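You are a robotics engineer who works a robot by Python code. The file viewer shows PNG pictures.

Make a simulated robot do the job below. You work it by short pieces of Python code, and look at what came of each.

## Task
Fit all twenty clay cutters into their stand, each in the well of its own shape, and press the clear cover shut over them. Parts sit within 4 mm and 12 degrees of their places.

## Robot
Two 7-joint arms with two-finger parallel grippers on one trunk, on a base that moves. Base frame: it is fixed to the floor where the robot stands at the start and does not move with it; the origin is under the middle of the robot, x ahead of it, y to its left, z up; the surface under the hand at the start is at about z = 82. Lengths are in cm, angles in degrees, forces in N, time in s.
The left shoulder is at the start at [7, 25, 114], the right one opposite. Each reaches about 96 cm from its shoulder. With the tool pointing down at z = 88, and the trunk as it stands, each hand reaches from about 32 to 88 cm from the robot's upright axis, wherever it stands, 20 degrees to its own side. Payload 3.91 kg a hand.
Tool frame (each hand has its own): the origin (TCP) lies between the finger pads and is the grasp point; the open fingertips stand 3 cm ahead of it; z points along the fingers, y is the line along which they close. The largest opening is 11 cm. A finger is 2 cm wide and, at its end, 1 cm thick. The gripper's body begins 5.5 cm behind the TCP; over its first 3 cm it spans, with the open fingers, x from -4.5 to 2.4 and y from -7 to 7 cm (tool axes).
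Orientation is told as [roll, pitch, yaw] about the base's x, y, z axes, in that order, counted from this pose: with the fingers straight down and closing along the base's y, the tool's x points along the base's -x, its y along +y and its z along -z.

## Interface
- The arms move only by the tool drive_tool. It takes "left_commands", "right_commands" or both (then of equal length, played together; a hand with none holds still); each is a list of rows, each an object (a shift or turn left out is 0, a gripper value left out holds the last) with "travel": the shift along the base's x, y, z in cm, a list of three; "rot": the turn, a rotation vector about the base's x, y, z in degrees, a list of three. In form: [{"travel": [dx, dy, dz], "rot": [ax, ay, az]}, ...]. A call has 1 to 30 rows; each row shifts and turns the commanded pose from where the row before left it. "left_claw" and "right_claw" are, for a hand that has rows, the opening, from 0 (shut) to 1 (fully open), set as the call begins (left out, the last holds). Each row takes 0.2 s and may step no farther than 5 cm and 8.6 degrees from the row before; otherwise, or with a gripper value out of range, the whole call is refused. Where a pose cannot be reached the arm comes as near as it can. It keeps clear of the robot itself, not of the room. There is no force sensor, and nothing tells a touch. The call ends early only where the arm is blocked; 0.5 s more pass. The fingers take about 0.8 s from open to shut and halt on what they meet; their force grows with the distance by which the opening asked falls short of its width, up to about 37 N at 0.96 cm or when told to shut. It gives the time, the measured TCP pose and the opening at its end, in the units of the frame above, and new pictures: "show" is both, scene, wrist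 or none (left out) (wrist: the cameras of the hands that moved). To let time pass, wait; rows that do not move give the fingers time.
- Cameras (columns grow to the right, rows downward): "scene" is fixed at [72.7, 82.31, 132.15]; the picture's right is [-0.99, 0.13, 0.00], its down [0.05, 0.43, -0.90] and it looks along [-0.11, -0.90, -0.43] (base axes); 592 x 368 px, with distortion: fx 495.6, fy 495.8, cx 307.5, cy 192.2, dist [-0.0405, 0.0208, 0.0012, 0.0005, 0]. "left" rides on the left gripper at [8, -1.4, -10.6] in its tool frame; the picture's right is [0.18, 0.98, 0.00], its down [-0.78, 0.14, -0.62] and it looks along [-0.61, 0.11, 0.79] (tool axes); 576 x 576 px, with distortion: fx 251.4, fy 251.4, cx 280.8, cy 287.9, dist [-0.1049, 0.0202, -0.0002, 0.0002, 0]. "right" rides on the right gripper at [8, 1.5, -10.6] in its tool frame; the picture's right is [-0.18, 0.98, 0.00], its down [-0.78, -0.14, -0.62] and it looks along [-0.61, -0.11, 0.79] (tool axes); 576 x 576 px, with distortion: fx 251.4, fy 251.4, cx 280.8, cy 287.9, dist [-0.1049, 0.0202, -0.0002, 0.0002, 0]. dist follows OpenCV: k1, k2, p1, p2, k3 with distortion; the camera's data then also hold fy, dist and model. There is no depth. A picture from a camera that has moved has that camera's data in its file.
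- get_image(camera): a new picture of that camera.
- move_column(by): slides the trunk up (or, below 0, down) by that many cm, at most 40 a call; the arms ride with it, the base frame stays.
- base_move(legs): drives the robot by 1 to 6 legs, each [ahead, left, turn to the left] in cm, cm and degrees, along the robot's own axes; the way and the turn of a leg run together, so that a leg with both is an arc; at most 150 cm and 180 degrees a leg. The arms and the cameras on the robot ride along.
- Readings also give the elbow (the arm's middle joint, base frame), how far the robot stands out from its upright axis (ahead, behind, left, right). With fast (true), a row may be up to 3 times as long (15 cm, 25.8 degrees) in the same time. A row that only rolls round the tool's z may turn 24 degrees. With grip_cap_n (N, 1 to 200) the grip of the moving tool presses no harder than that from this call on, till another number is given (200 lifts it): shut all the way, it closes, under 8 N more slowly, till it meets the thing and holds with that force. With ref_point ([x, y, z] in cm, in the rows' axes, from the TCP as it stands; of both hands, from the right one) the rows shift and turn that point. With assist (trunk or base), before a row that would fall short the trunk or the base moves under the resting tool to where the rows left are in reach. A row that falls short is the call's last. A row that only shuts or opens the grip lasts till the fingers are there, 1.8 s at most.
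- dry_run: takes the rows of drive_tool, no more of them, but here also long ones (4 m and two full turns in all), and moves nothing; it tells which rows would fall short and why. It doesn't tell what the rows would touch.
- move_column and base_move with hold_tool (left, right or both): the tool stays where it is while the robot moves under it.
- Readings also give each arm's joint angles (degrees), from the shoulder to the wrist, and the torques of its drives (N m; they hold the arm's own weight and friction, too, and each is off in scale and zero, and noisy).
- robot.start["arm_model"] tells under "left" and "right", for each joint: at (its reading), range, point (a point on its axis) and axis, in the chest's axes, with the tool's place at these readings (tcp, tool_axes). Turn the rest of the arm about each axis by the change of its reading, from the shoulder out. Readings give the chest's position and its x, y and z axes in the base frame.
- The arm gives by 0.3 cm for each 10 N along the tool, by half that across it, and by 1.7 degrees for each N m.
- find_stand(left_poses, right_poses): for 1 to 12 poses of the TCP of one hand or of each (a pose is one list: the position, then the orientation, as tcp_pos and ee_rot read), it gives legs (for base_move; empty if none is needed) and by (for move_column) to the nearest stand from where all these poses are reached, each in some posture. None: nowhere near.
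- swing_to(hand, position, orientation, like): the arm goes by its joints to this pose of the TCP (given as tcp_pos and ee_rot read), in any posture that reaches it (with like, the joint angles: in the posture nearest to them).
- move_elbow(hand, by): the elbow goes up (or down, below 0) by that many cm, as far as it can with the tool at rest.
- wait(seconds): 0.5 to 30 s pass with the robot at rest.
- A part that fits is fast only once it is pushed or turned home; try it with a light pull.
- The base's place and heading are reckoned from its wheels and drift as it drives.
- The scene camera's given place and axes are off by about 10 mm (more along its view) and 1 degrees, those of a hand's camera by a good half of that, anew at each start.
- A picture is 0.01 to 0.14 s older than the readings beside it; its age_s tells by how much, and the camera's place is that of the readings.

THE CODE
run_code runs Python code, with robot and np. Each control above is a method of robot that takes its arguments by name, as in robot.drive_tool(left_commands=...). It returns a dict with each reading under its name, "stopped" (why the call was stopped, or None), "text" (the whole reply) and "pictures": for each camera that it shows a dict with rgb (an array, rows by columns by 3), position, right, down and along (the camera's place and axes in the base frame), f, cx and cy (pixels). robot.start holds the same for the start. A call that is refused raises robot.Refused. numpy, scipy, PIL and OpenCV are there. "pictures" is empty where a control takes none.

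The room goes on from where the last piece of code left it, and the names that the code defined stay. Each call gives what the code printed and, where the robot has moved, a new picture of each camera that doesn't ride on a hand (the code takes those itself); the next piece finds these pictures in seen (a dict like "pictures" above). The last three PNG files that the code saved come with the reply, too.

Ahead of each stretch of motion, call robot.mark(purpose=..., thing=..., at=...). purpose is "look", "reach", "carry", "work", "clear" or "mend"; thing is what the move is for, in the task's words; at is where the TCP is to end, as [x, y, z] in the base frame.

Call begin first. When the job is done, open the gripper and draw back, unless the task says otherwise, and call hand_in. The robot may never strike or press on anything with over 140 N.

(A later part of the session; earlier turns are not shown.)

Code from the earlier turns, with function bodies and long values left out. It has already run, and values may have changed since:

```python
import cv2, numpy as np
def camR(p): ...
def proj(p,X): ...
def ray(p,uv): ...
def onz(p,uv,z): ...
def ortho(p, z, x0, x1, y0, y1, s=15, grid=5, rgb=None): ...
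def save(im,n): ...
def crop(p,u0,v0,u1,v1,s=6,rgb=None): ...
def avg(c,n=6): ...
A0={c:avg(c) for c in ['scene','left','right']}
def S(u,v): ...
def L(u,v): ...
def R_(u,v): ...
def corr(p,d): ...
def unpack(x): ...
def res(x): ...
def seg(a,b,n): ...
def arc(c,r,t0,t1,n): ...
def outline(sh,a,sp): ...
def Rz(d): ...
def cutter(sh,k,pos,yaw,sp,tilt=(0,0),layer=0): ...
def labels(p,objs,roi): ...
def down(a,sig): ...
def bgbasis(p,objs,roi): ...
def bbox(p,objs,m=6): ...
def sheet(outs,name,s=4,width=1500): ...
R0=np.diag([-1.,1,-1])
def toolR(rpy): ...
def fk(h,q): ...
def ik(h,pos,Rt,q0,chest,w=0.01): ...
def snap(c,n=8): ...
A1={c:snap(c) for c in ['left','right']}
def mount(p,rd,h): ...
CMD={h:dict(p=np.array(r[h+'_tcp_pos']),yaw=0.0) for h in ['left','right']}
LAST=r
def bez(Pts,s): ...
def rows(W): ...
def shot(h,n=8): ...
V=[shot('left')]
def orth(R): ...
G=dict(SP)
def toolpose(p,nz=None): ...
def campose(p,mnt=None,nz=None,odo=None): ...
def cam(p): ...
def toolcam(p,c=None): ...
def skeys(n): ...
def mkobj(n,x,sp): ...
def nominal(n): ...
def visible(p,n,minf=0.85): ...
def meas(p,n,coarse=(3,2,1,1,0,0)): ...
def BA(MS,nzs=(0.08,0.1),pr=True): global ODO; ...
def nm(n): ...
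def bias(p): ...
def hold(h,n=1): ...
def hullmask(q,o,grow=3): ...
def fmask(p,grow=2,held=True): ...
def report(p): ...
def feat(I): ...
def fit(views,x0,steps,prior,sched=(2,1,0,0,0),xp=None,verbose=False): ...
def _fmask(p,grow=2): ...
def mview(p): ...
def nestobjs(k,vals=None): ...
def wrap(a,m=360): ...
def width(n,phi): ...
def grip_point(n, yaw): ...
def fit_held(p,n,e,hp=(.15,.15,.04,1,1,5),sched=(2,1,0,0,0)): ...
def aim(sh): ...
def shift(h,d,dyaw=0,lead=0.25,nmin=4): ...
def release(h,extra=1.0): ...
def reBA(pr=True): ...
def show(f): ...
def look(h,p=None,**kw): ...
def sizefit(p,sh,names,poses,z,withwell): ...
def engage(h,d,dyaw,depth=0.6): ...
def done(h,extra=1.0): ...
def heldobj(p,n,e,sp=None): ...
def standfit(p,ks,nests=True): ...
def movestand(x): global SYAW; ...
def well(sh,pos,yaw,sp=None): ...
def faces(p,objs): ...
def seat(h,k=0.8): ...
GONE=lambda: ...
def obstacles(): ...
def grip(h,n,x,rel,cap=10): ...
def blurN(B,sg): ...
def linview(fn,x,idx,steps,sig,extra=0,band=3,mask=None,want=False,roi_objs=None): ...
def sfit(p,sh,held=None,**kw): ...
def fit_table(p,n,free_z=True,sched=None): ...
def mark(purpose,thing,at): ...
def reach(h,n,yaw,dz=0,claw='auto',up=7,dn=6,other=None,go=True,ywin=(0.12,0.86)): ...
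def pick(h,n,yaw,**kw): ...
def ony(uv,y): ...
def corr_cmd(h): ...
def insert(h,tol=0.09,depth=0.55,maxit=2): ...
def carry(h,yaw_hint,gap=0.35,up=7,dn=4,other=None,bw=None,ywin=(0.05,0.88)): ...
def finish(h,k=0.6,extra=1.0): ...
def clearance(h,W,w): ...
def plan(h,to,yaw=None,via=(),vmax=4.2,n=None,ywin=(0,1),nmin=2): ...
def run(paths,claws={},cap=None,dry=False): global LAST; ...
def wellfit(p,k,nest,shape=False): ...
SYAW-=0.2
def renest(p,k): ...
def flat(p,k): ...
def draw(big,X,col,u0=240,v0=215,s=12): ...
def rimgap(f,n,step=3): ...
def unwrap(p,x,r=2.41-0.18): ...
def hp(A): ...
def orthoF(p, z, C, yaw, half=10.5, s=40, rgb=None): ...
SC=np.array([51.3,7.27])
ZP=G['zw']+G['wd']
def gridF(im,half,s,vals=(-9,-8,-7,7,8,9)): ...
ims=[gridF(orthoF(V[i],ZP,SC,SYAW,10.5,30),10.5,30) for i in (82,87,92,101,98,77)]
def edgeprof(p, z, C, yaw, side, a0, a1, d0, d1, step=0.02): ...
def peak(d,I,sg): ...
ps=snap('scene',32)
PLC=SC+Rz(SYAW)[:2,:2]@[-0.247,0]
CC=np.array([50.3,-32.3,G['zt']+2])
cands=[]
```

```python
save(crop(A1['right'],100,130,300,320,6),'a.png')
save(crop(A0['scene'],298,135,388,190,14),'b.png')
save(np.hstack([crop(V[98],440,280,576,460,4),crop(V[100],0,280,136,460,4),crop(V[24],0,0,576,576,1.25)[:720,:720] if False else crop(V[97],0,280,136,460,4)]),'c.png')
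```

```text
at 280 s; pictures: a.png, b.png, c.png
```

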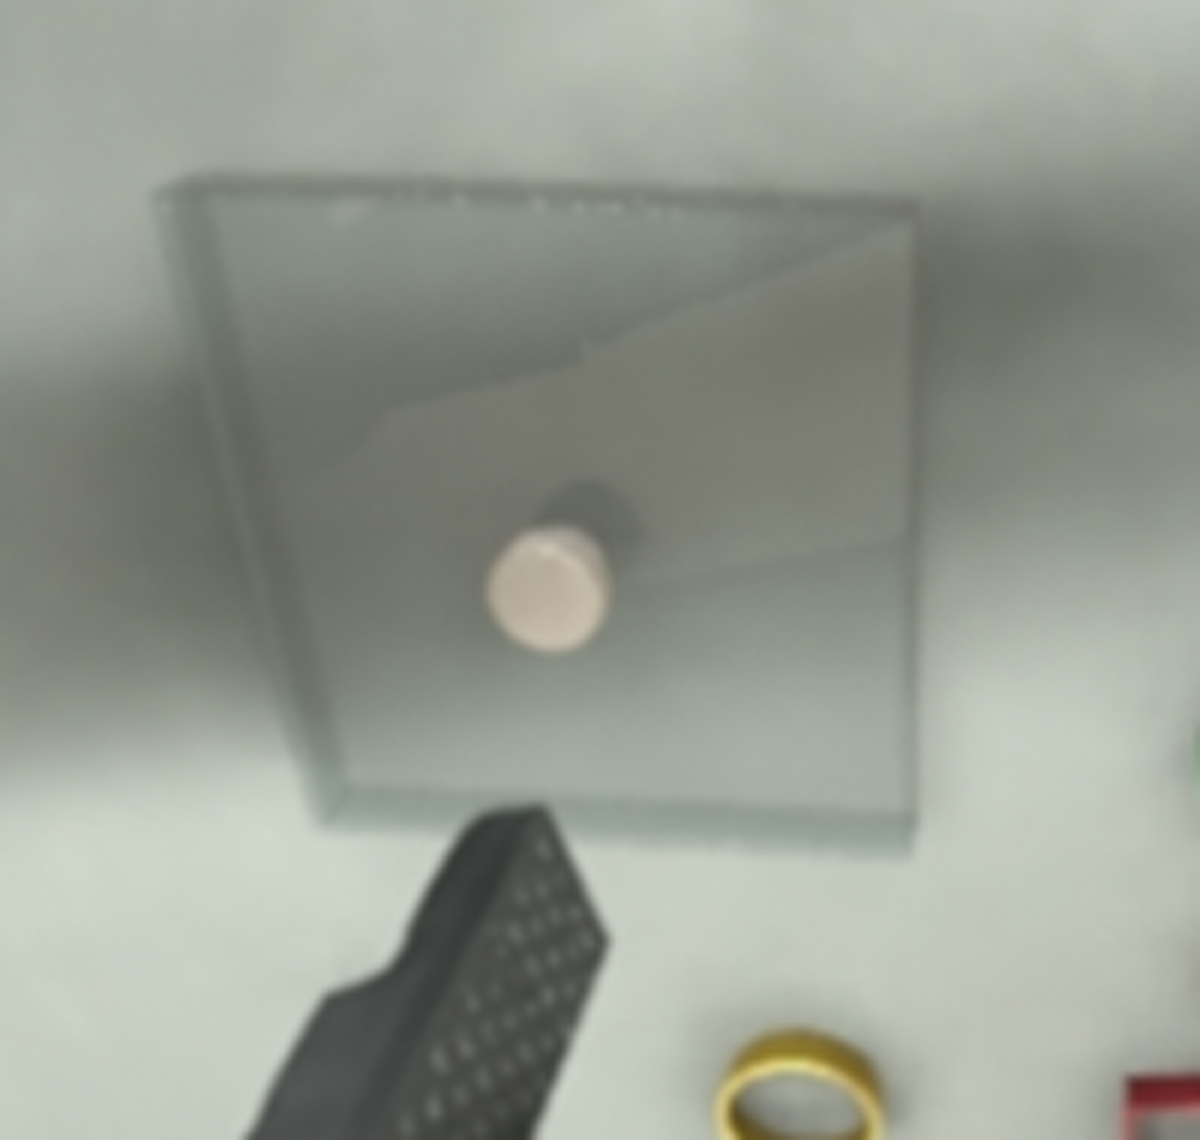

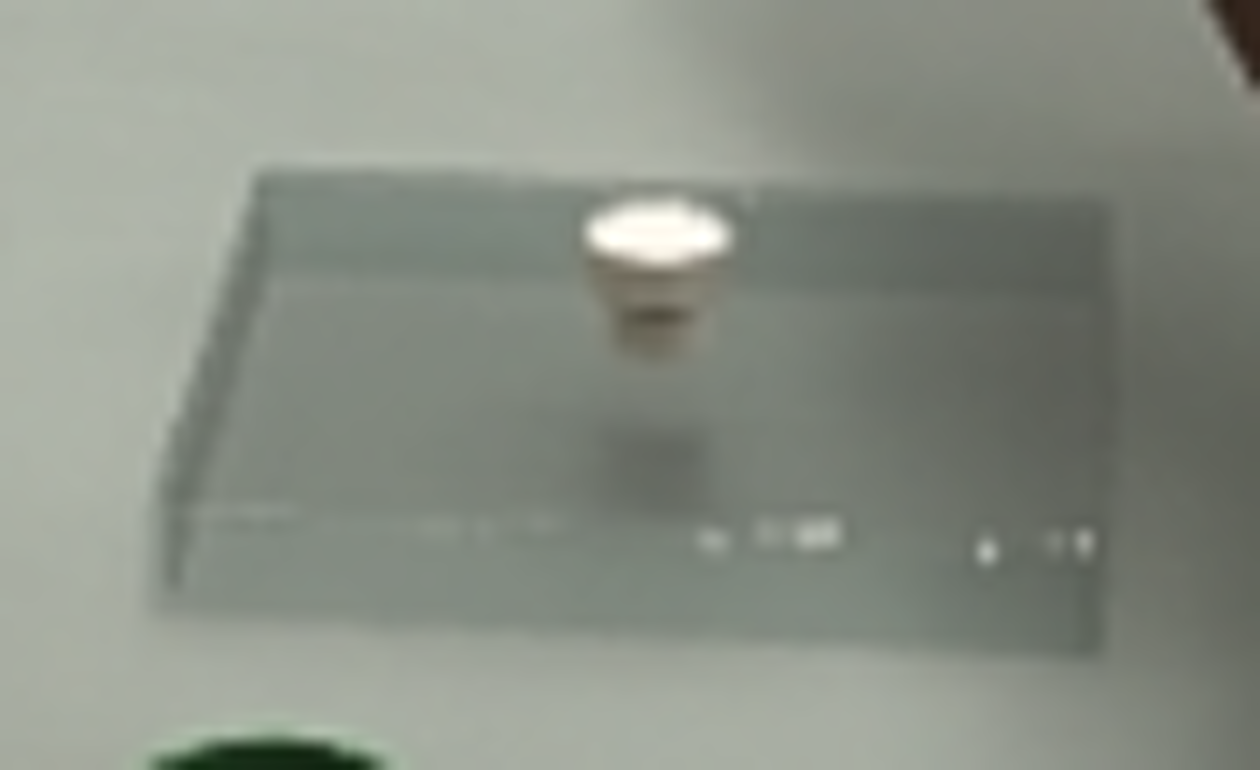

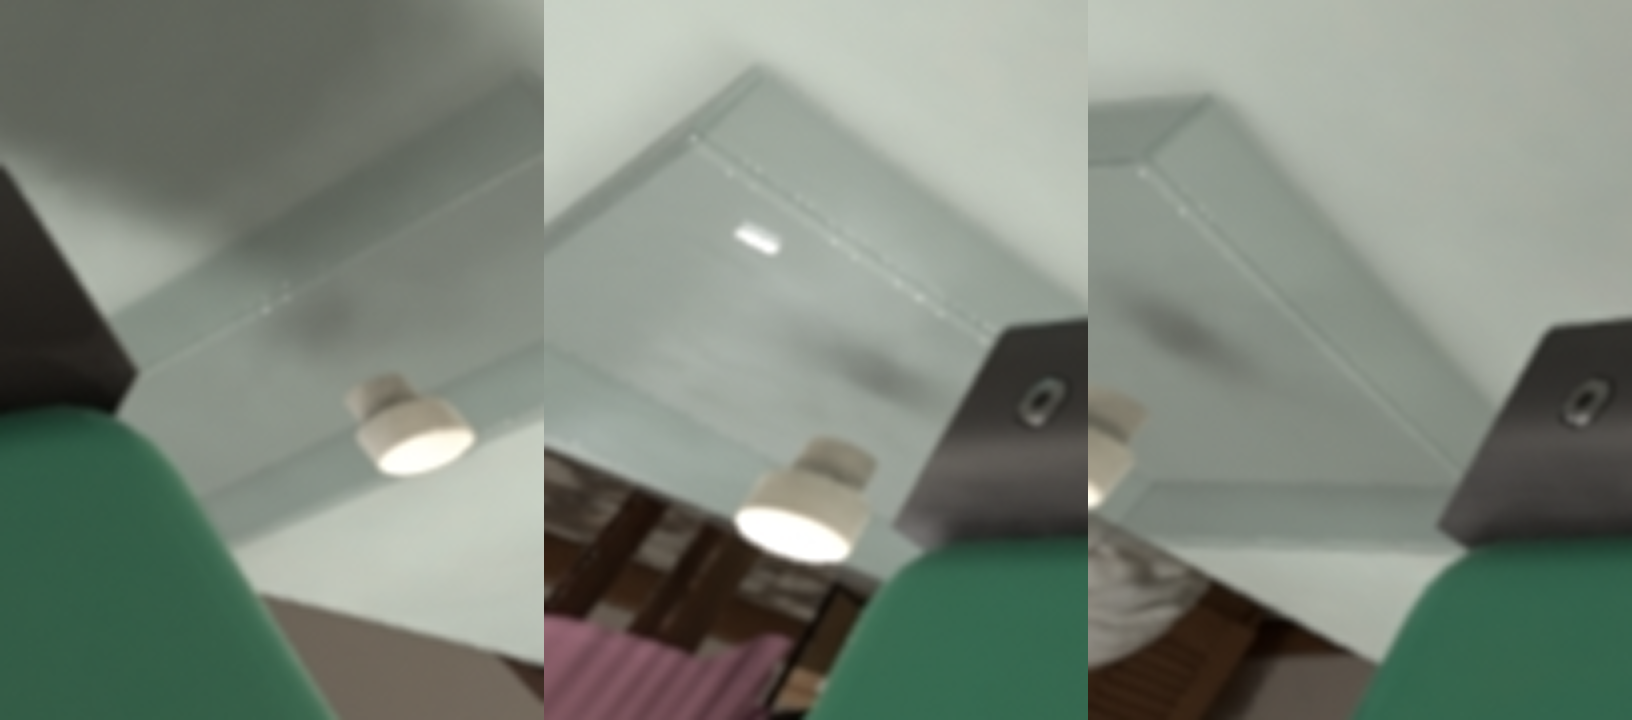

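```python
from scipy.optimize import least_squares
def px(X,Y,u0,v0,s): return np.array([u0+X/s-0.5,v0+Y/s-0.5])
A0['scene']['cam']='scene'
obs=[ (A1['right'],px(155,190,100,130,6),'T'),(A1['right'],px(195,175,100,130,6),'B'),(A1['right'],px(912,857,100,130,6),'T'),(A1['right'],px(315,825,100,130,6),'T'),(A1['right'],px(920,207,100,130,6),'T'),(A1['right'],px(546,597,100,130,6),'K'),
 (A0['scene'],px(258,172,298,135,14),'T'),(A0['scene'],px(1113,203,298,135,14),'T'),(A0['scene'],px(152,612,298,135,14),'B'),(A0['scene'],px(1103,658,298,135,14),'B'),(A0['scene'],px(658,232,298,135,14),'K'),
 (V[100],px(758-544,65,0,280,4),'B'),(V[100],px(693-544,137,0,280,4),'T'),(V[100],px(793-544,535,0,280,4),'K'),
 (V[98],px(522,70,440,280,4),'B'),(V[98],px(427,450,440,280,4),'K'),
 (V[97],px(1212-1088,95,0,280,4),'B'),(V[97],px(1143-1088,170,0,280,4),'T')]
SQ=np.array([[1,1],[-1,1],[-1,-1],[1,-1.]])
def covpts(x):
    c=SQ*x[3]@Rz(x[2])[:2,:2].T+x[:2]
    return dict(B=np.c_[c,np.full(4,G['zt'])],T=np.c_[c,np.full(4,G['zt']+x[4])],K=np.array([[x[0],x[1],G['zt']+x[5]]]))
def rs(x):
    P=covpts(x); r=[]
    for p,uv,k in obs:
        d=proj(cam(p),P[k])-uv; r.append(d[np.argmin(np.linalg.norm(d,axis=1))])
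    return np.ravel(r)
sol=least_squares(rs,[50.3,-32.3,-13,8.2,2.4,4.6]); print(sol.x.round(2)); print(rs(sol.x).reshape(-1,2).round(1)); CV=sol.x.copy()
def drawl(im,q,X,u0,v0,s,col=(255,0,0),closed=True):
    X=np.vstack([X,X[:1]]) if closed else X
    X=np.vstack([np.linspace(a,b,8) for a,b in zip(X[:-1],X[1:])])
    uv=(proj(q,X)-[u0,v0]+0.5)*s-0.5; cv2.polylines(im,[(uv*16).round().astype(np.int32)],False,col,1,cv2.LINE_AA,4)
def circ(c,r,z): a=np.linspace(0,2*np.pi,24,endpoint=False); return np.c_[c[0]+r*np.cos(a),c[1]+r*np.sin(a),np.full(24,z)]
KN=dict(r=1.25,z0=3.7,rs=0.7)
def ov(p,u0,v0,u1,v1,s):
    im=crop(p,u0,v0,u1,v1,s).copy(); q=cam(p); P=covpts(CV)
    drawl(im,q,P['B'],u0,v0,s); drawl(im,q,P['T'],u0,v0,s,(0,0,255))
    for r,z in[(KN['r'],CV[5]),(KN['r'],KN['z0']),(KN['rs'],CV[4])]: drawl(im,q,circ(CV,r,G['zt']+z),u0,v0,s,(0,160,0))
    return im
save(ov(A1['right'],100,130,300,320,5),'a.png'); save(ov(A0['scene'],298,135,388,190,14),'b.png')
save(np.hstack([ov(V[98],440,280,576,460,5),ov(V[100],0,280,136,460,5)]),'c.png')
```

```text
[ 49.58 -32.67 -14.49   8.19   2.11   4.37]
[[-0.4  0.3]
 [ 0.7 -0.5]
 [ 0.1 -0.3]
 [ 0.8  0.4]
 [-1.5  1.3]
 [-0.2  0.3]
 [ 1.3  0.2]
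 [ 0.9  0.2]
 [ 1.3  0.8]
 [ 0.9  0.5]
 [ 1.1  0.3]
 [ 1.3 -1.2]
 [-1.5 -0.7]
 [ 0.4  0.3]
 [-1.5  0. ]
 [-1.   0.7]
 [ 2.3  0.4]
 [ 0.3 -0.8]]
at 280 s; pictures: a.png, b.png, c.png
```

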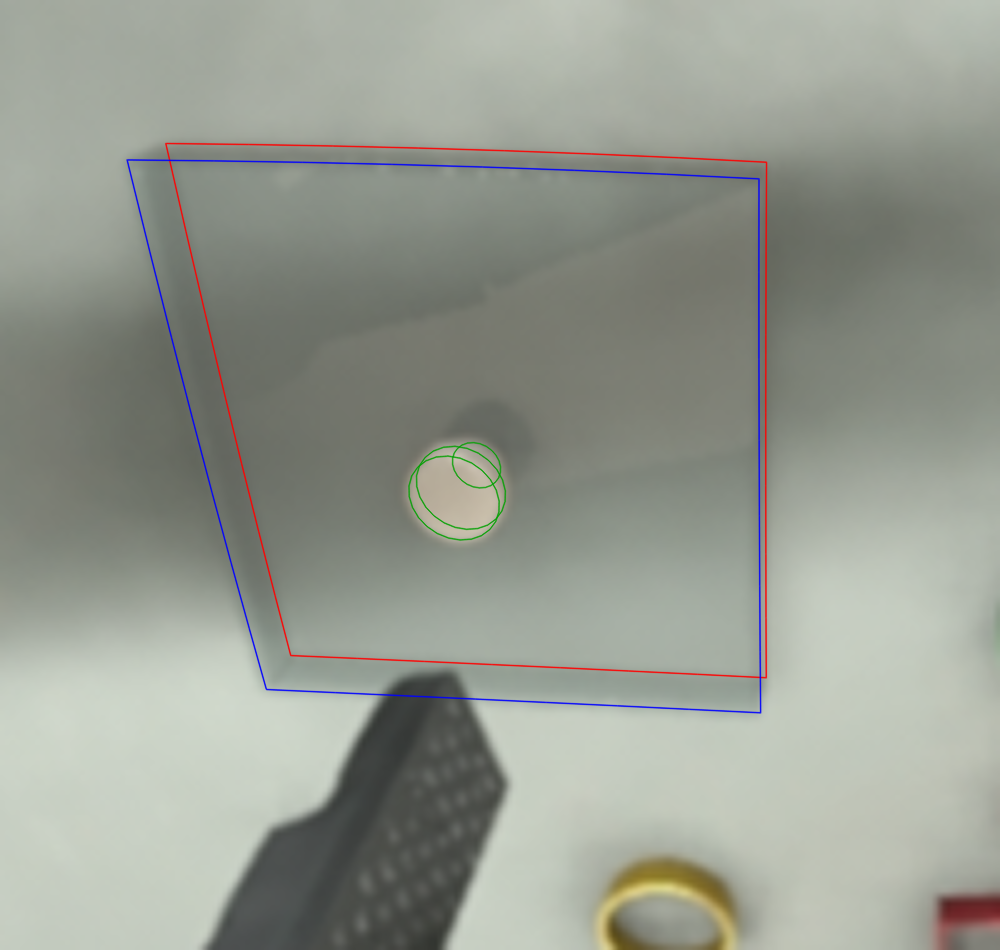

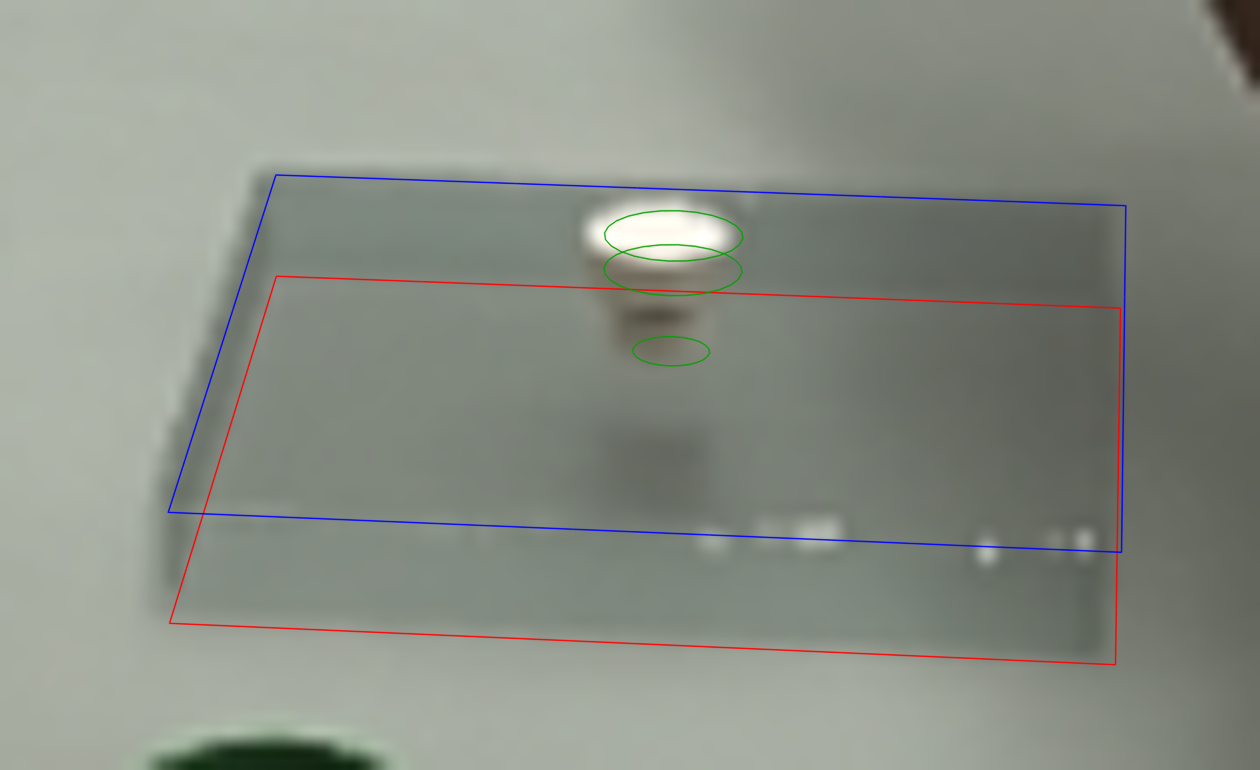

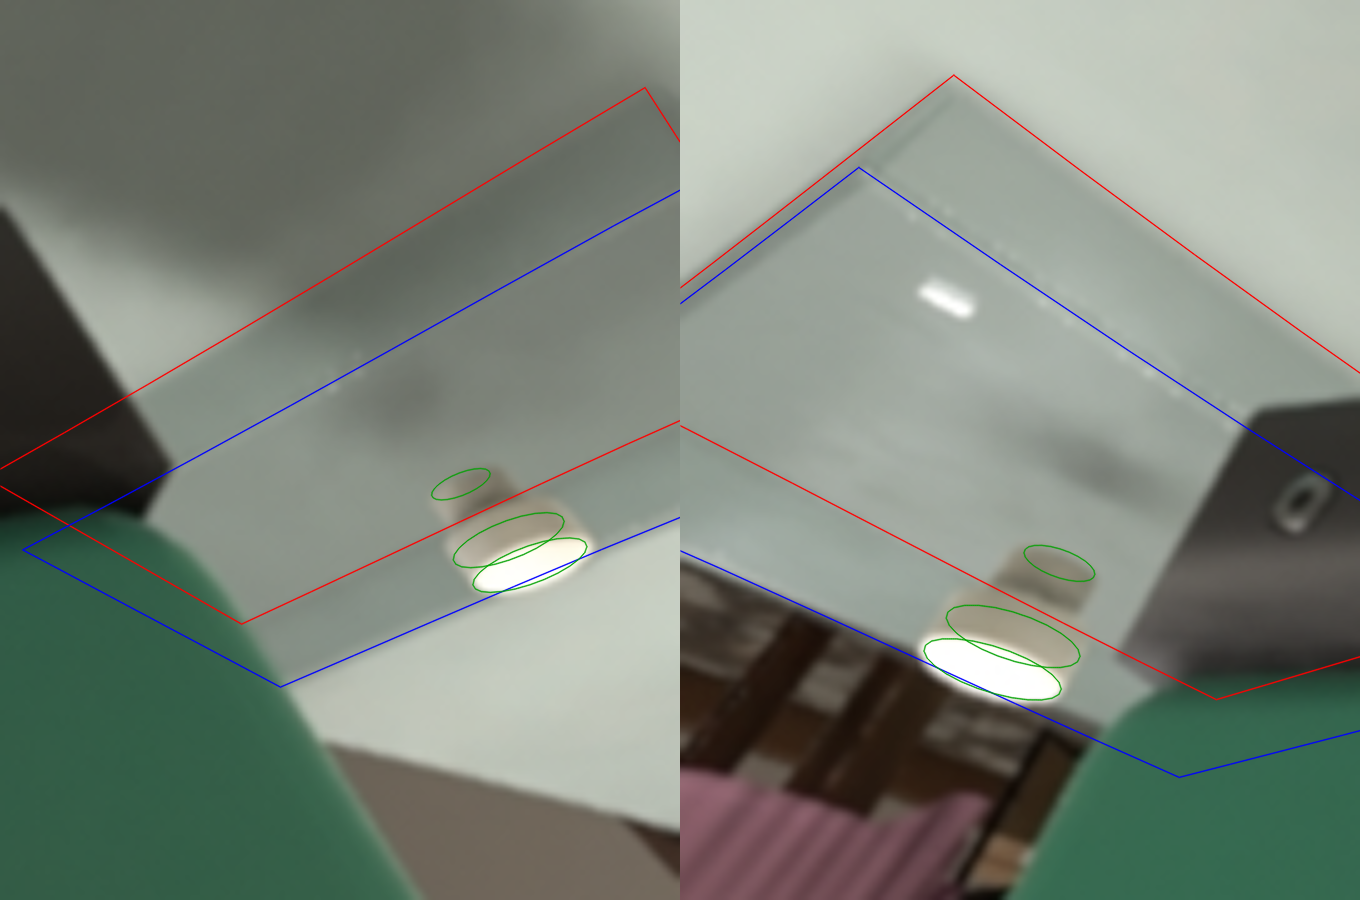

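```python
CV[0]=49.65; KN=dict(r=1.38,z0=3.25,rs=0.85)
_obs=obstacles
def obstacles():
    ob=[o for o in _obs() if o[0] not in('cover','knob')]
    if COVER_ON_TABLE:
        ob.append(('cover',SQ*8.25@Rz(CV[2])[:2,:2].T+CV[:2],G['zt']+2.15)); ob.append(('knob',circ(CV,1.4,0)[:,:2],G['zt']+4.4))
    return ob
COVER_ON_TABLE=True
to=np.r_[CV[:2],87.55]-np.array([-0.08,-0.2,0.03]); c=CMD['right']; yw=CV[2]-180-0.25
W=plan('right',to,yw,via=[c['p']+[0,0,4.5],c['p']+[0,0,6],to+[0,0,7.5],to+[0,0,6],to+[0,0,4]],ywin=(0.2,0.85))
print(W.round(1)); print(clearance('right',W,5.73)); print(run({'right':W},dry=True))
```

```text
[[  54.1    3.8   86.8 -174.5]
 [  54.1    3.7   88.3 -174.5]
 [  53.8    1.3   90.4 -174.5]
 [  53.3   -2.6   91.5 -175.8]
 [  52.8   -6.7   92.2 -177.5]
 [  52.3  -10.8   92.7 -179.3]
 [  51.8  -15.    93.  -181.2]
 [  51.3  -19.1   93.2 -183.2]
 [  50.8  -23.2   93.2 -185.6]
 [  50.3  -27.3   92.9 -188.4]
 [  49.9  -31.2   91.8 -192.4]
 [  49.7  -32.5   89.1 -194.7]
 [  49.7  -32.5   87.5 -194.7]]
{'nest h': 1.06, 'nest d': 0.26, 'stand': 0.15, 'cover': 0.33, 'knob': 1.01}
every row is in reach
at 280 s; pictures: scene
```

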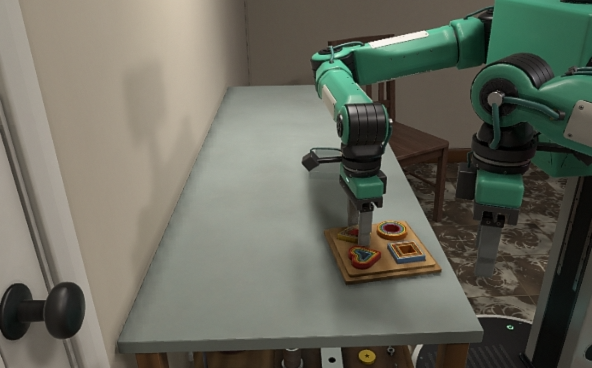

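```python
c=CMD['right']; CMD['right']=dict(p=c['p']+[0,0,1.2],yaw=c['yaw'])
W=plan('right',to,yw,via=[c['p']+[0,0,5],c['p']+[0,0,6],to+[0,0,7.5],to+[0,0,6],to+[0,0,4]],ywin=(0.15,0.85)); CMD['right']=c
W=np.vstack([np.r_[c['p'],c['yaw']],W]); print(clearance('right',W,5.73), len(W))
mark('reach','clear cover',to)
run({'right':W})
p=shot('right',24); V.append(p); PK=p
im=crop(p,0,0,576,400,3).copy(); q=cam(p); P=covpts(CV)
save(im,'a.png'); save(ov(p,0,0,576,400,3),'b.png'); print(bias(p))
```

```text
{'nest h': 1.06, 'nest d': 0.34, 'stand': 0.15, 'cover': 0.33, 'knob': 1.01} 14
right t=283.3 cmd [  49.73  -32.47   87.52 -194.74] err [-0.12 -0.09 -0.06] rot [0.2, 0.0, 165.6] grip 5.73 j7 80.5
(array([ 0.01022984, -0.1190504 ,  0.05783835]), np.float64(0.24752776795321552))
at 283 s; pictures: scene, a.png, b.png
```

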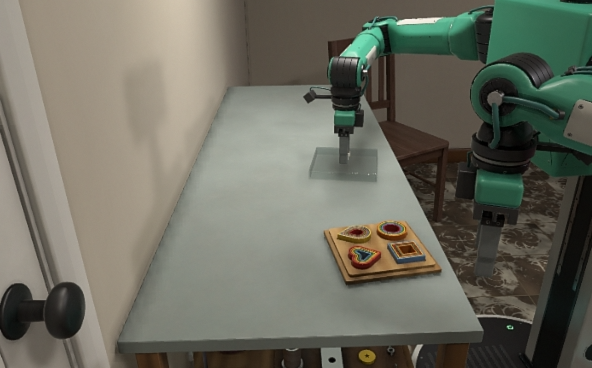

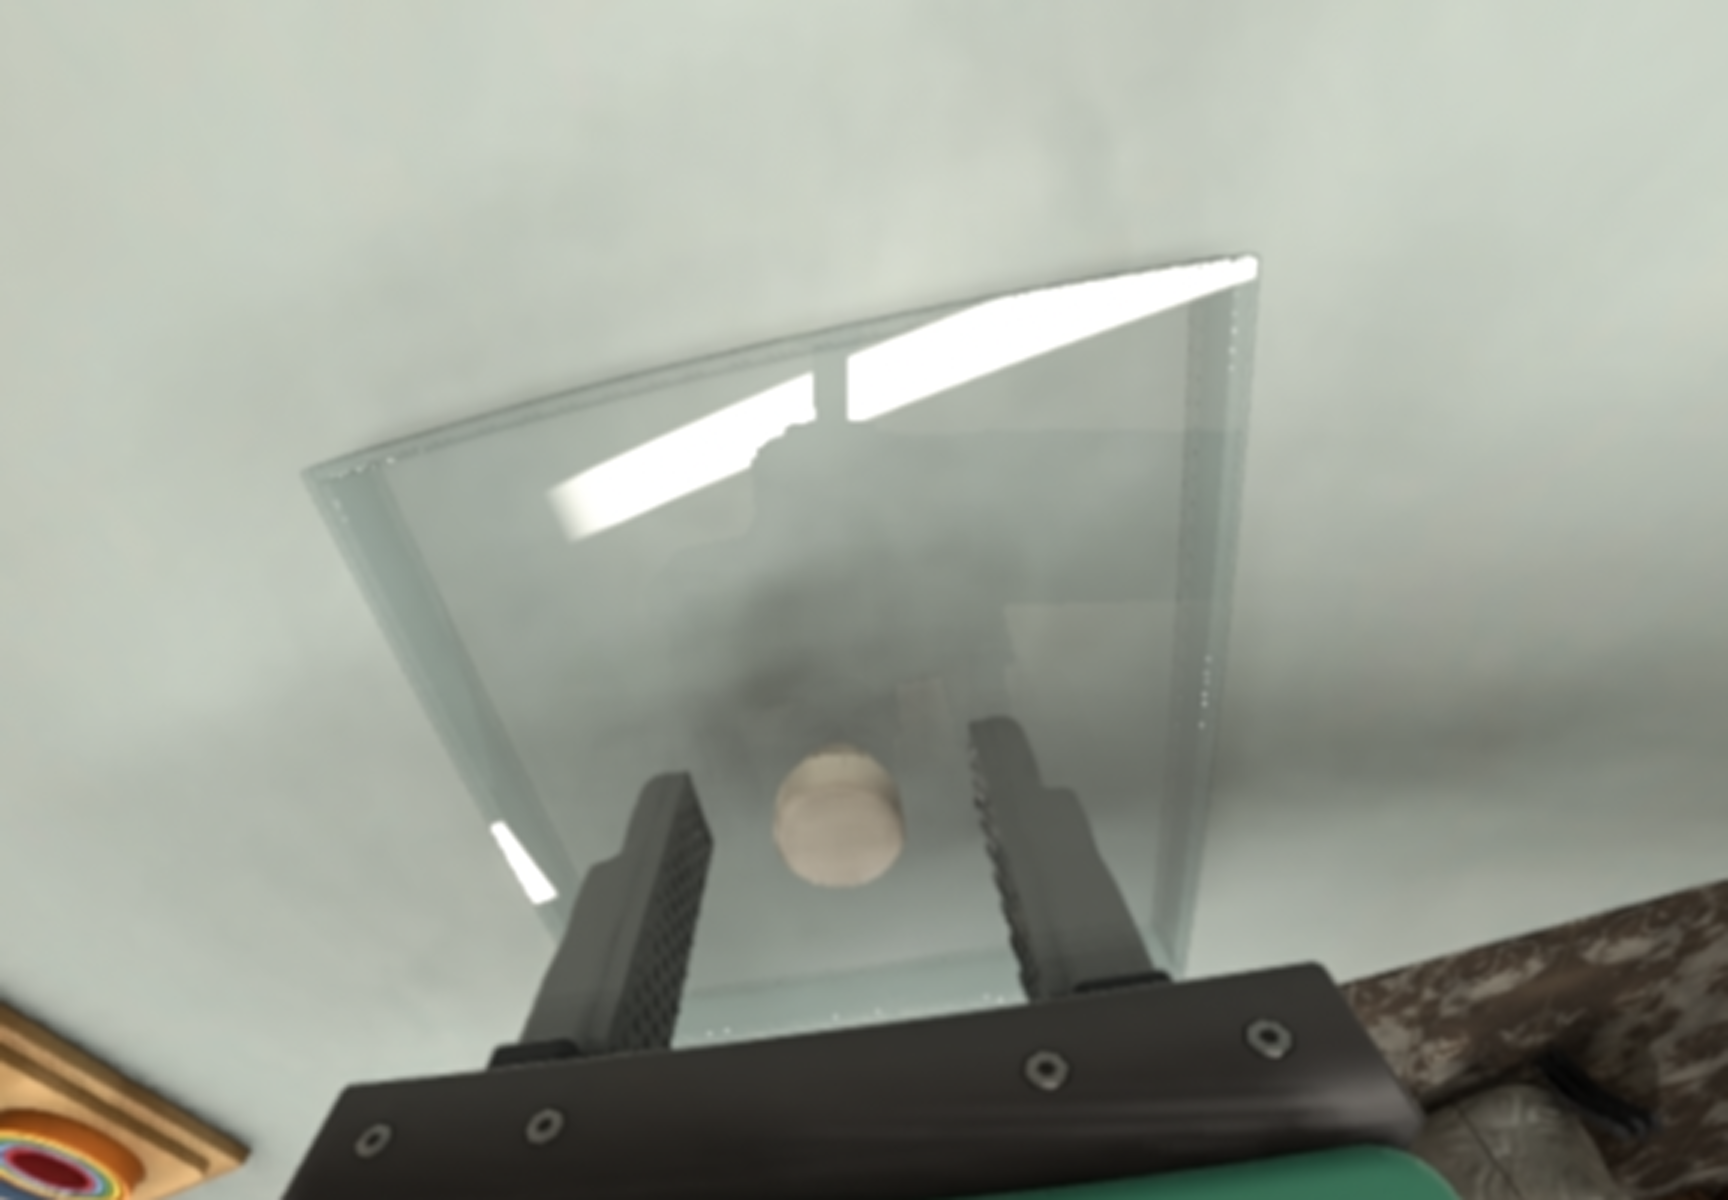

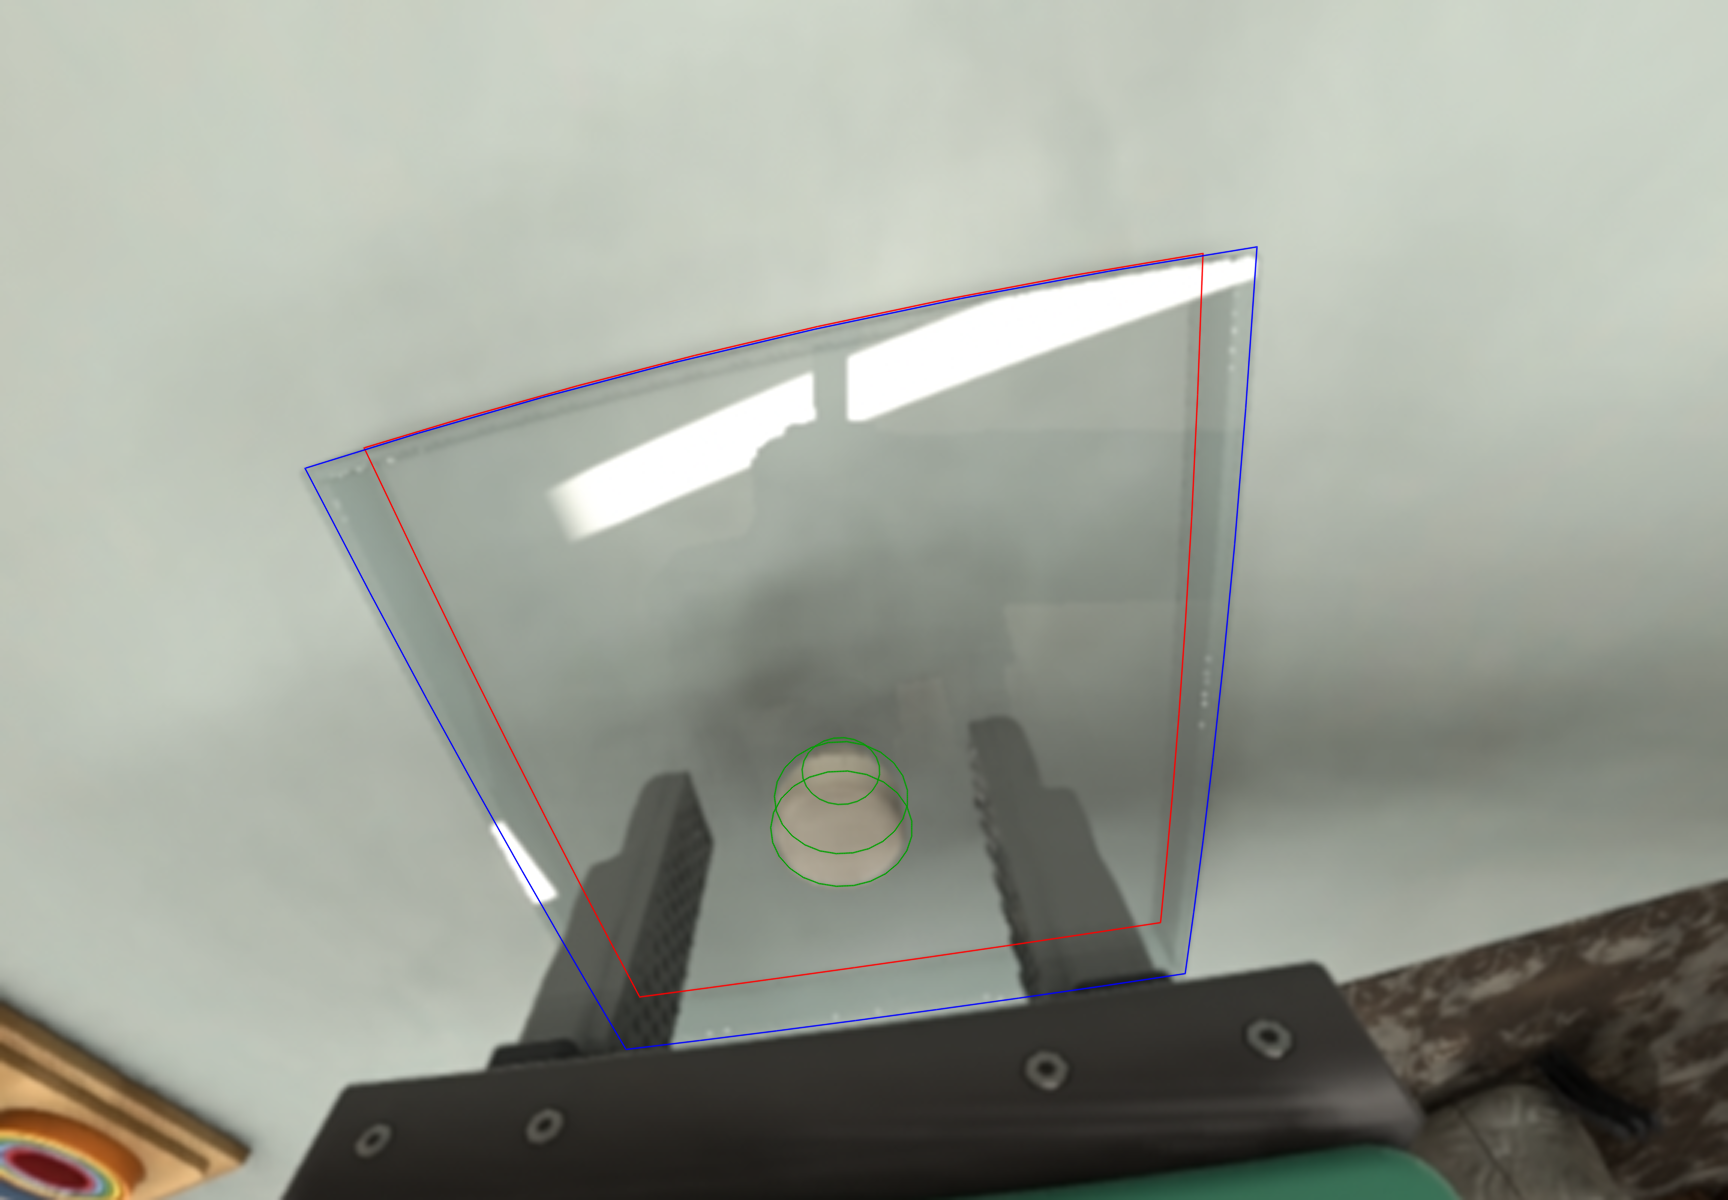

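```python
def plotprof(profs,name,W=900,H=260):
    ims=[]
    for title,sets in profs:
        im=np.full((H,W,3),255,np.uint8); d=sets[0][0]; X=lambda v:((v-d[0])/(d[-1]-d[0])*(W-1))
        for v in np.arange(np.ceil(d[0]*10)/10,d[-1],0.1):
            big=abs(v*2-round(v*2))<1e-6; cv2.line(im,(int(X(v)),0),(int(X(v)),H),(170,170,170) if big else (228,228,228),1)
            if big: cv2.putText(im,f'{v:.1f}',(int(X(v))+2,H-4),0,0.45,(0,0,0),1)
        for k,(d,I) in enumerate(sets):
            g=I.mean(-1); g=(g-g.min())/(np.ptp(g)+1e-6)
            cv2.polylines(im,[np.c_[X(d),H-25-g*(H-50)].round().astype(np.int32)],False,[(255,0,0),(0,140,0),(0,0,255),(200,0,200)][k],1,cv2.LINE_AA)
        cv2.putText(im,title,(4,14),0,0.5,(0,0,0),1); ims.append(im)
    if len(ims)%2: ims.append(np.full((H,W,3),255,np.uint8))
    save(np.vstack([np.hstack(ims[i:i+2]) for i in range(0,len(ims),2)]),name)
SP={0:[(4.5,6.3),(2.0,4.0),(-1.0,1.5)],1:[(-6.8,-4),(-3.5,-1),(-0.5,1.5)],2:[(-3,-1),(-1,1),(1,3)],3:[(4,6.5),(1.5,4),(-3,0)]}
pr=[]
for side in range(4):
    for z,nme in((G['zt'],'bottom'),(G['zt']+2.11,'top')):
        pr.append((f'side {side} at {nme}',[edgeprof(PK,z,CV,CV[2],side,a,b,7.0,9.0) for a,b in SP[side]]))
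plotprof(pr,'a.png')
save(gridF(orthoF(PK,G['zt'],CV,CV[2],10.5,50),10.5,50),'b.png')
```

```text
at 283 s; pictures: a.png, b.png
```

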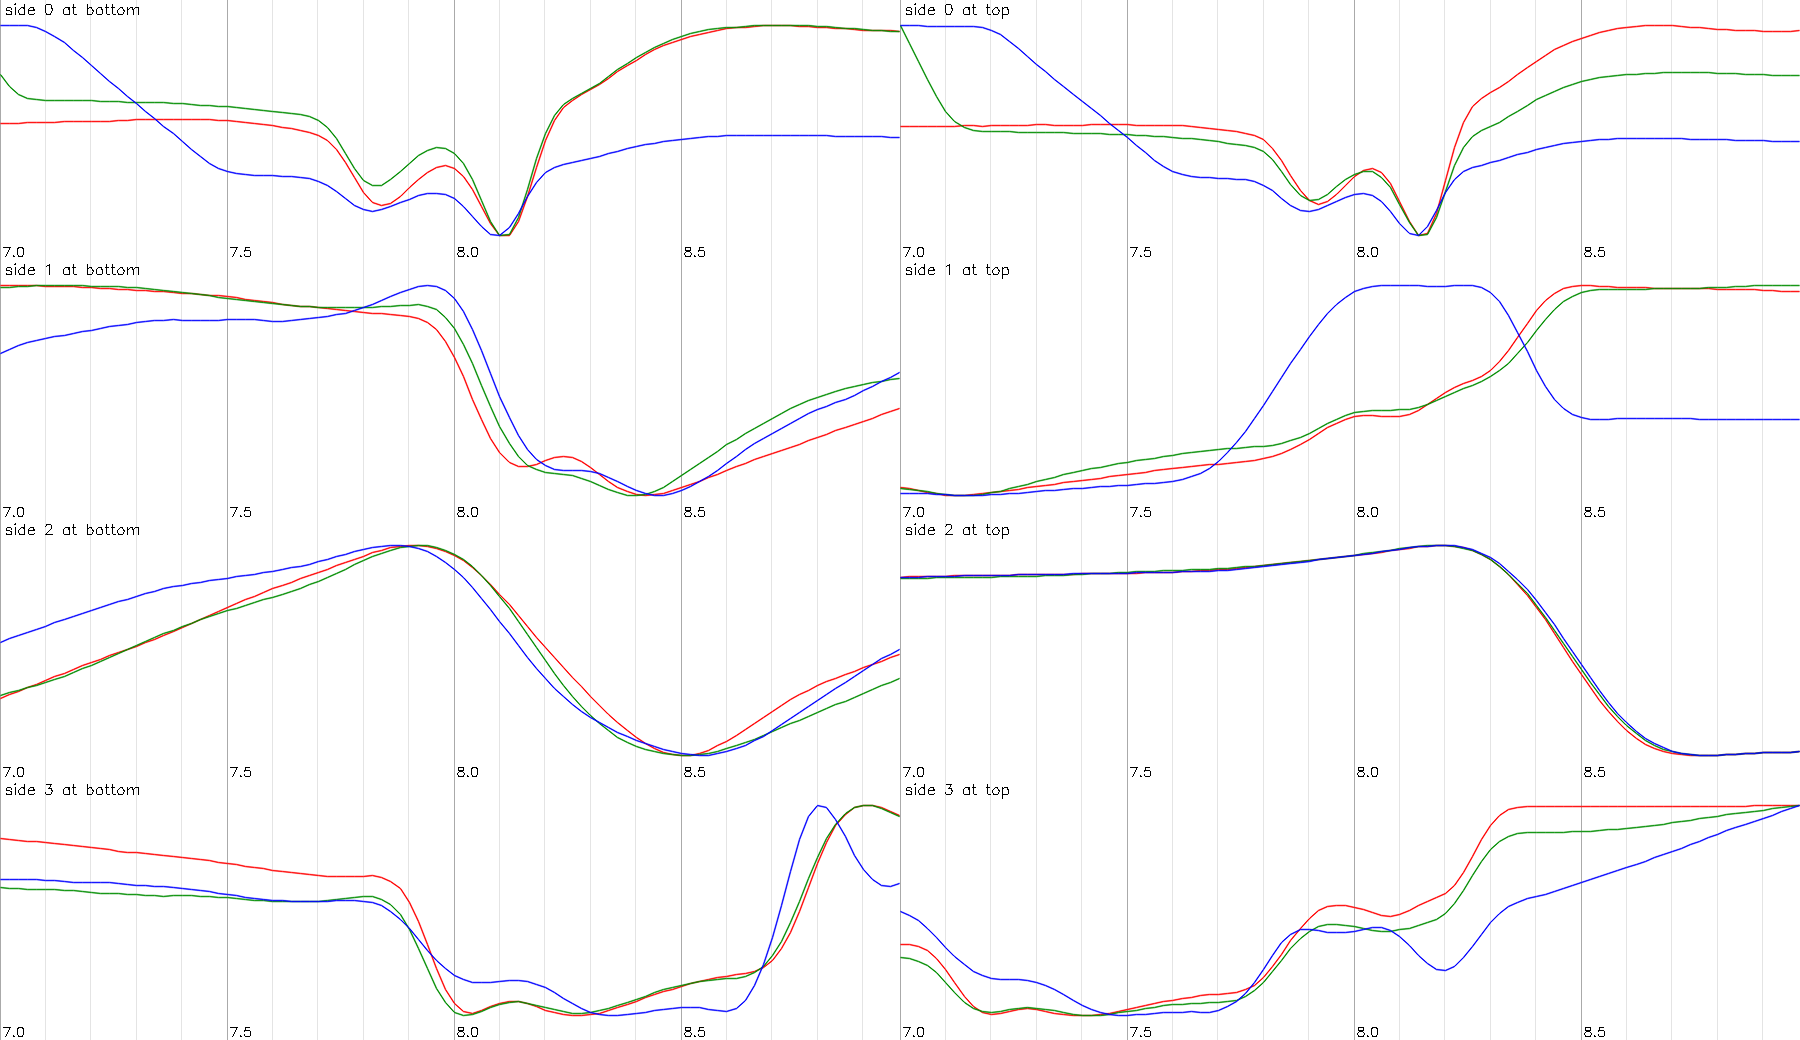

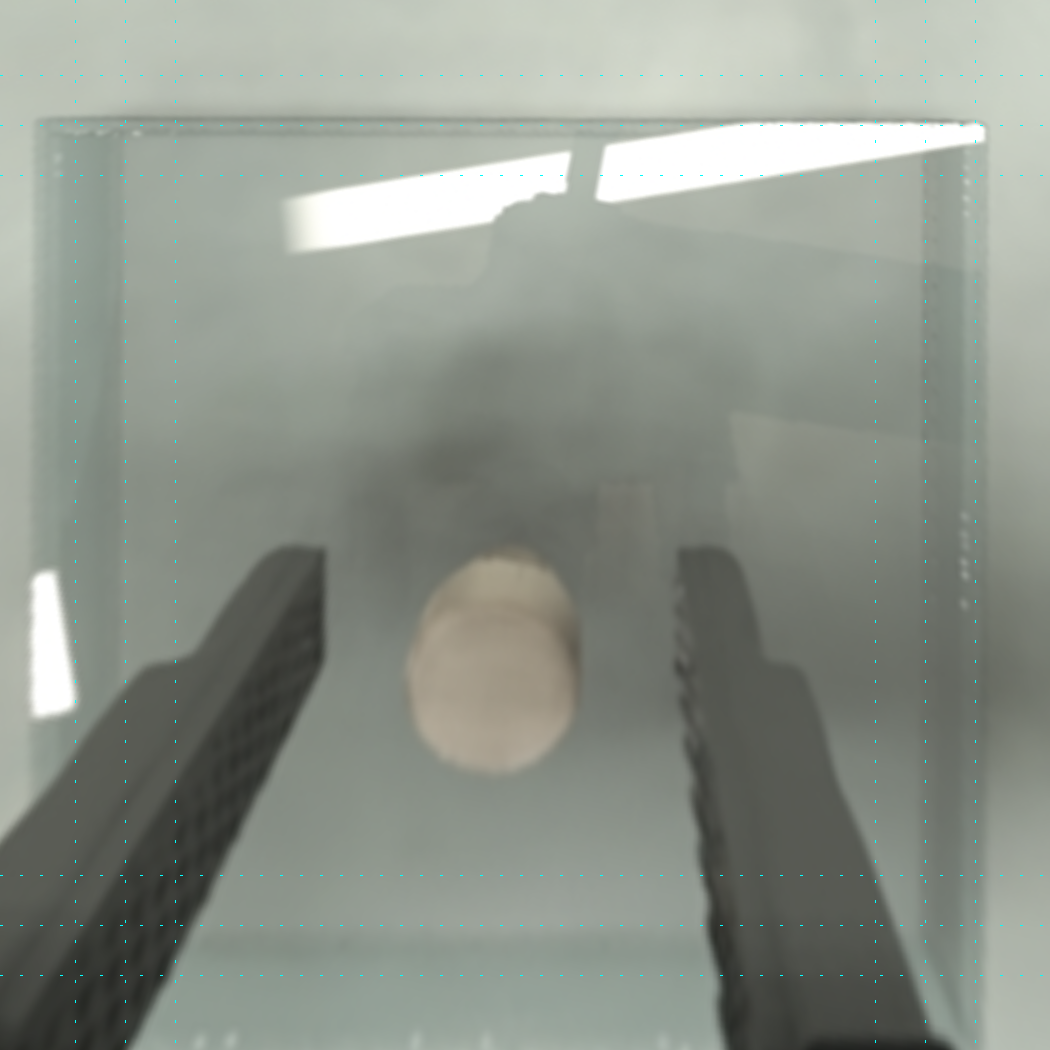

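```python
run({'right':hold('right')},{'right':0},cap=36)
p=shot('right',24); V.append(p); PG=p; print(bias(p),LAST['right_joint torques'])
CV2=np.r_[CV[:2]+Rz(CV[2])[:2,:2]@[-0.14,0.06],CV[2]]
def cov_edges(p,C,yaw,zb,show=None):
    out={}
    out['0 line']=[ (lambda d,I:round(float(d[np.argmin(I.mean(-1))]),2))(*edgeprof(p,zb+1.0,C,yaw,0,a,b,8.1,8.5,0.01)) for a,b in [(4.5,6.3),(2,4),(-1,1)]]
    out['1 in']=[peak(*edgeprof(p,zb,C,yaw,1,a,b,7.7,8.25),-1)[0] for a,b in SP[1]]
    out['3 in']=[peak(*edgeprof(p,zb,C,yaw,3,a,b,7.7,8.2),-1)[0] for a,b in SP[3]]
    out['2 in']=[peak(*edgeprof(p,zb,C,yaw,2,a,b,7.6,8.5),-1)[0] for a,b in [(-5,-3.5),(3.5,5)]]
    out['1 top']=[peak(*edgeprof(p,zb+2.11,C,yaw,1,a,b,8.1,8.6),1)[0] for a,b in SP[1][:2]]
    out['3 top']=[peak(*edgeprof(p,zb+2.11,C,yaw,3,a,b,8.1,8.6),1)[0] for a,b in SP[3]]
    for k,v in out.items(): print(k,v)
    return out
print('before'); cov_edges(PK,CV2,CV2[2],G['zt']); print('after'); cov_edges(PG,CV2,CV2[2],G['zt'])
save(gridF(orthoF(PG,G['zt'],CV2,CV2[2],10.5,50),10.5,50),'b.png')
```

```text
right t=284.1 cmd [  49.73  -32.47   87.52 -194.74] err [ 0.07  0.08 -0.03] rot [0.3, -0.1, 165.6] grip 2.47 j7 80.6
(array([ 0.12743516, -0.00229018,  0.01330616]), np.float64(0.25998121419979725)) [15.5, 3.96, 8.89, 0.54, -0.25, -0.2, -0.03]
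before
0 line [8.27, 8.27, 8.25]
1 in [7.977, 8.006, 8.023]
3 in [8.003, 7.992, 7.983]
2 in [7.986, 7.646]
1 top [8.306, 8.332]
3 top [8.323, 8.314, 8.329]
after
0 line [8.36, 8.36, 8.35]
1 in [8.214, 8.254, 8.531]
3 in [7.828, 7.822, 7.805]
2 in [7.94, 7.928]
1 top [8.533, 8.562]
3 top [8.075, 8.068, 8.101]
at 284 s; pictures: scene, b.png
```

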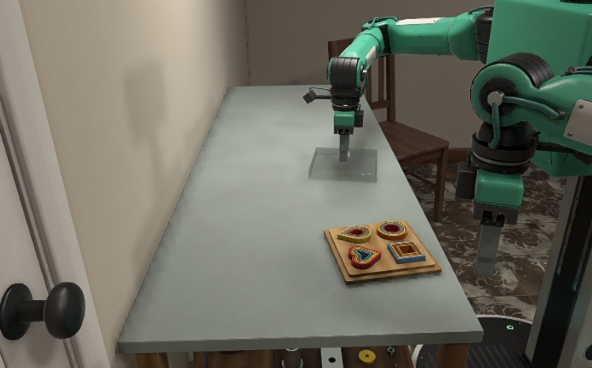

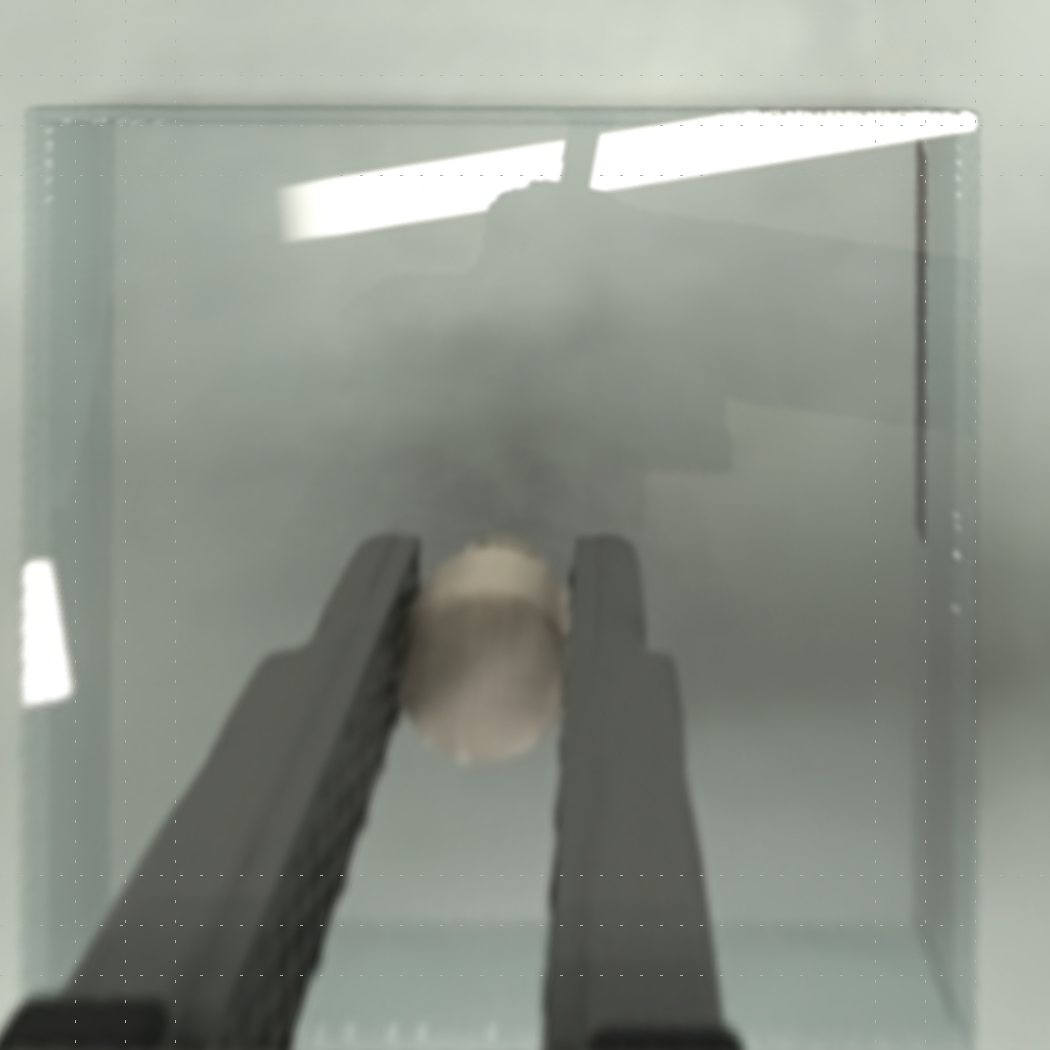

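```python
COVER_ON_TABLE=False
C3=np.r_[CV2[:2]+Rz(CV2[2])[:2,:2]@[0.085,0.21],G['zt']]; Y3=CV2[2]-0.28
t,R=toolpose(PG); EC=R.T@(C3-t); ty=np.degrees(np.arctan2((R@R0)[1,0],(R@R0)[0,0])); EY=wrap(Y3-ty,90); print('in hand',EC.round(2),round(EY,2))
ER=R.T@Rz(Y3)
cov_edges(PG,C3,Y3,G['zt'])
yw=SYAW-180-EY-0.3; bw=np.array([0.08,-0.24,-0.08])
to=np.r_[PLC,ZP+0.42]-toolR([0,0,yw])@EC-bw; c=CMD['right']
CMD['right']=dict(p=c['p']+[0,0,1.0],yaw=c['yaw'])
W=plan('right',to+[0,0,1.6],yw,via=[c['p']+[0,0,5],c['p']+[0,0,6.5],to+[0,0,6.5],to+[0,0,5.5],to+[0,0,4]],ywin=(0.1,0.75),vmax=3.6); CMD['right']=c
W=np.vstack([np.r_[c['p'],c['yaw']],np.r_[c['p']+[0,0,0.35],c['yaw']],W]+[np.r_[to+[0,0,k],yw] for k in (0.8,0.25,0)])
print(W.round(1)); print(run({'right':W},dry=True))
```

```text
in hand [-0.19 -0.06  5.74] -0.29
0 line [8.25, 8.26, 8.26]
1 in [8.026, 8.043, 8.047]
3 in [8.013, 8.018, 8.019]
2 in [8.071, 7.992]
1 top [8.349, 8.361]
3 top [8.292, 8.298, 8.332]
[[  49.7  -32.5   87.5 -194.7]
 [  49.7  -32.5   87.9 -194.7]
 [  49.7  -32.5   88.5 -194.7]
 [  49.7  -32.3   89.9 -194.7]
 [  49.8  -30.2   91.6 -193.5]
 [  49.9  -26.8   92.6 -191.6]
 [  50.1  -23.3   93.2 -189.9]
 [  50.2  -19.7   93.7 -188.4]
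 [  50.3  -16.1   94.  -187. ]
 [  50.4  -12.6   94.3 -185.5]
 [  50.6   -9.    94.5 -184. ]
 [  50.7   -5.4   94.6 -182.4]
 [  50.8   -1.8   94.7 -180.7]
 [  51.     1.8   94.6 -178.8]
 [  51.1    5.3   94.1 -176.5]
 [  51.2    7.4   92.6 -175.9]
 [  51.2    7.4   91.2 -175.9]
 [  51.2    7.4   90.4 -175.9]
 [  51.2    7.4   89.9 -175.9]
 [  51.2    7.4   89.6 -175.9]]
every row is in reach
at 284 s; pictures: scene
```

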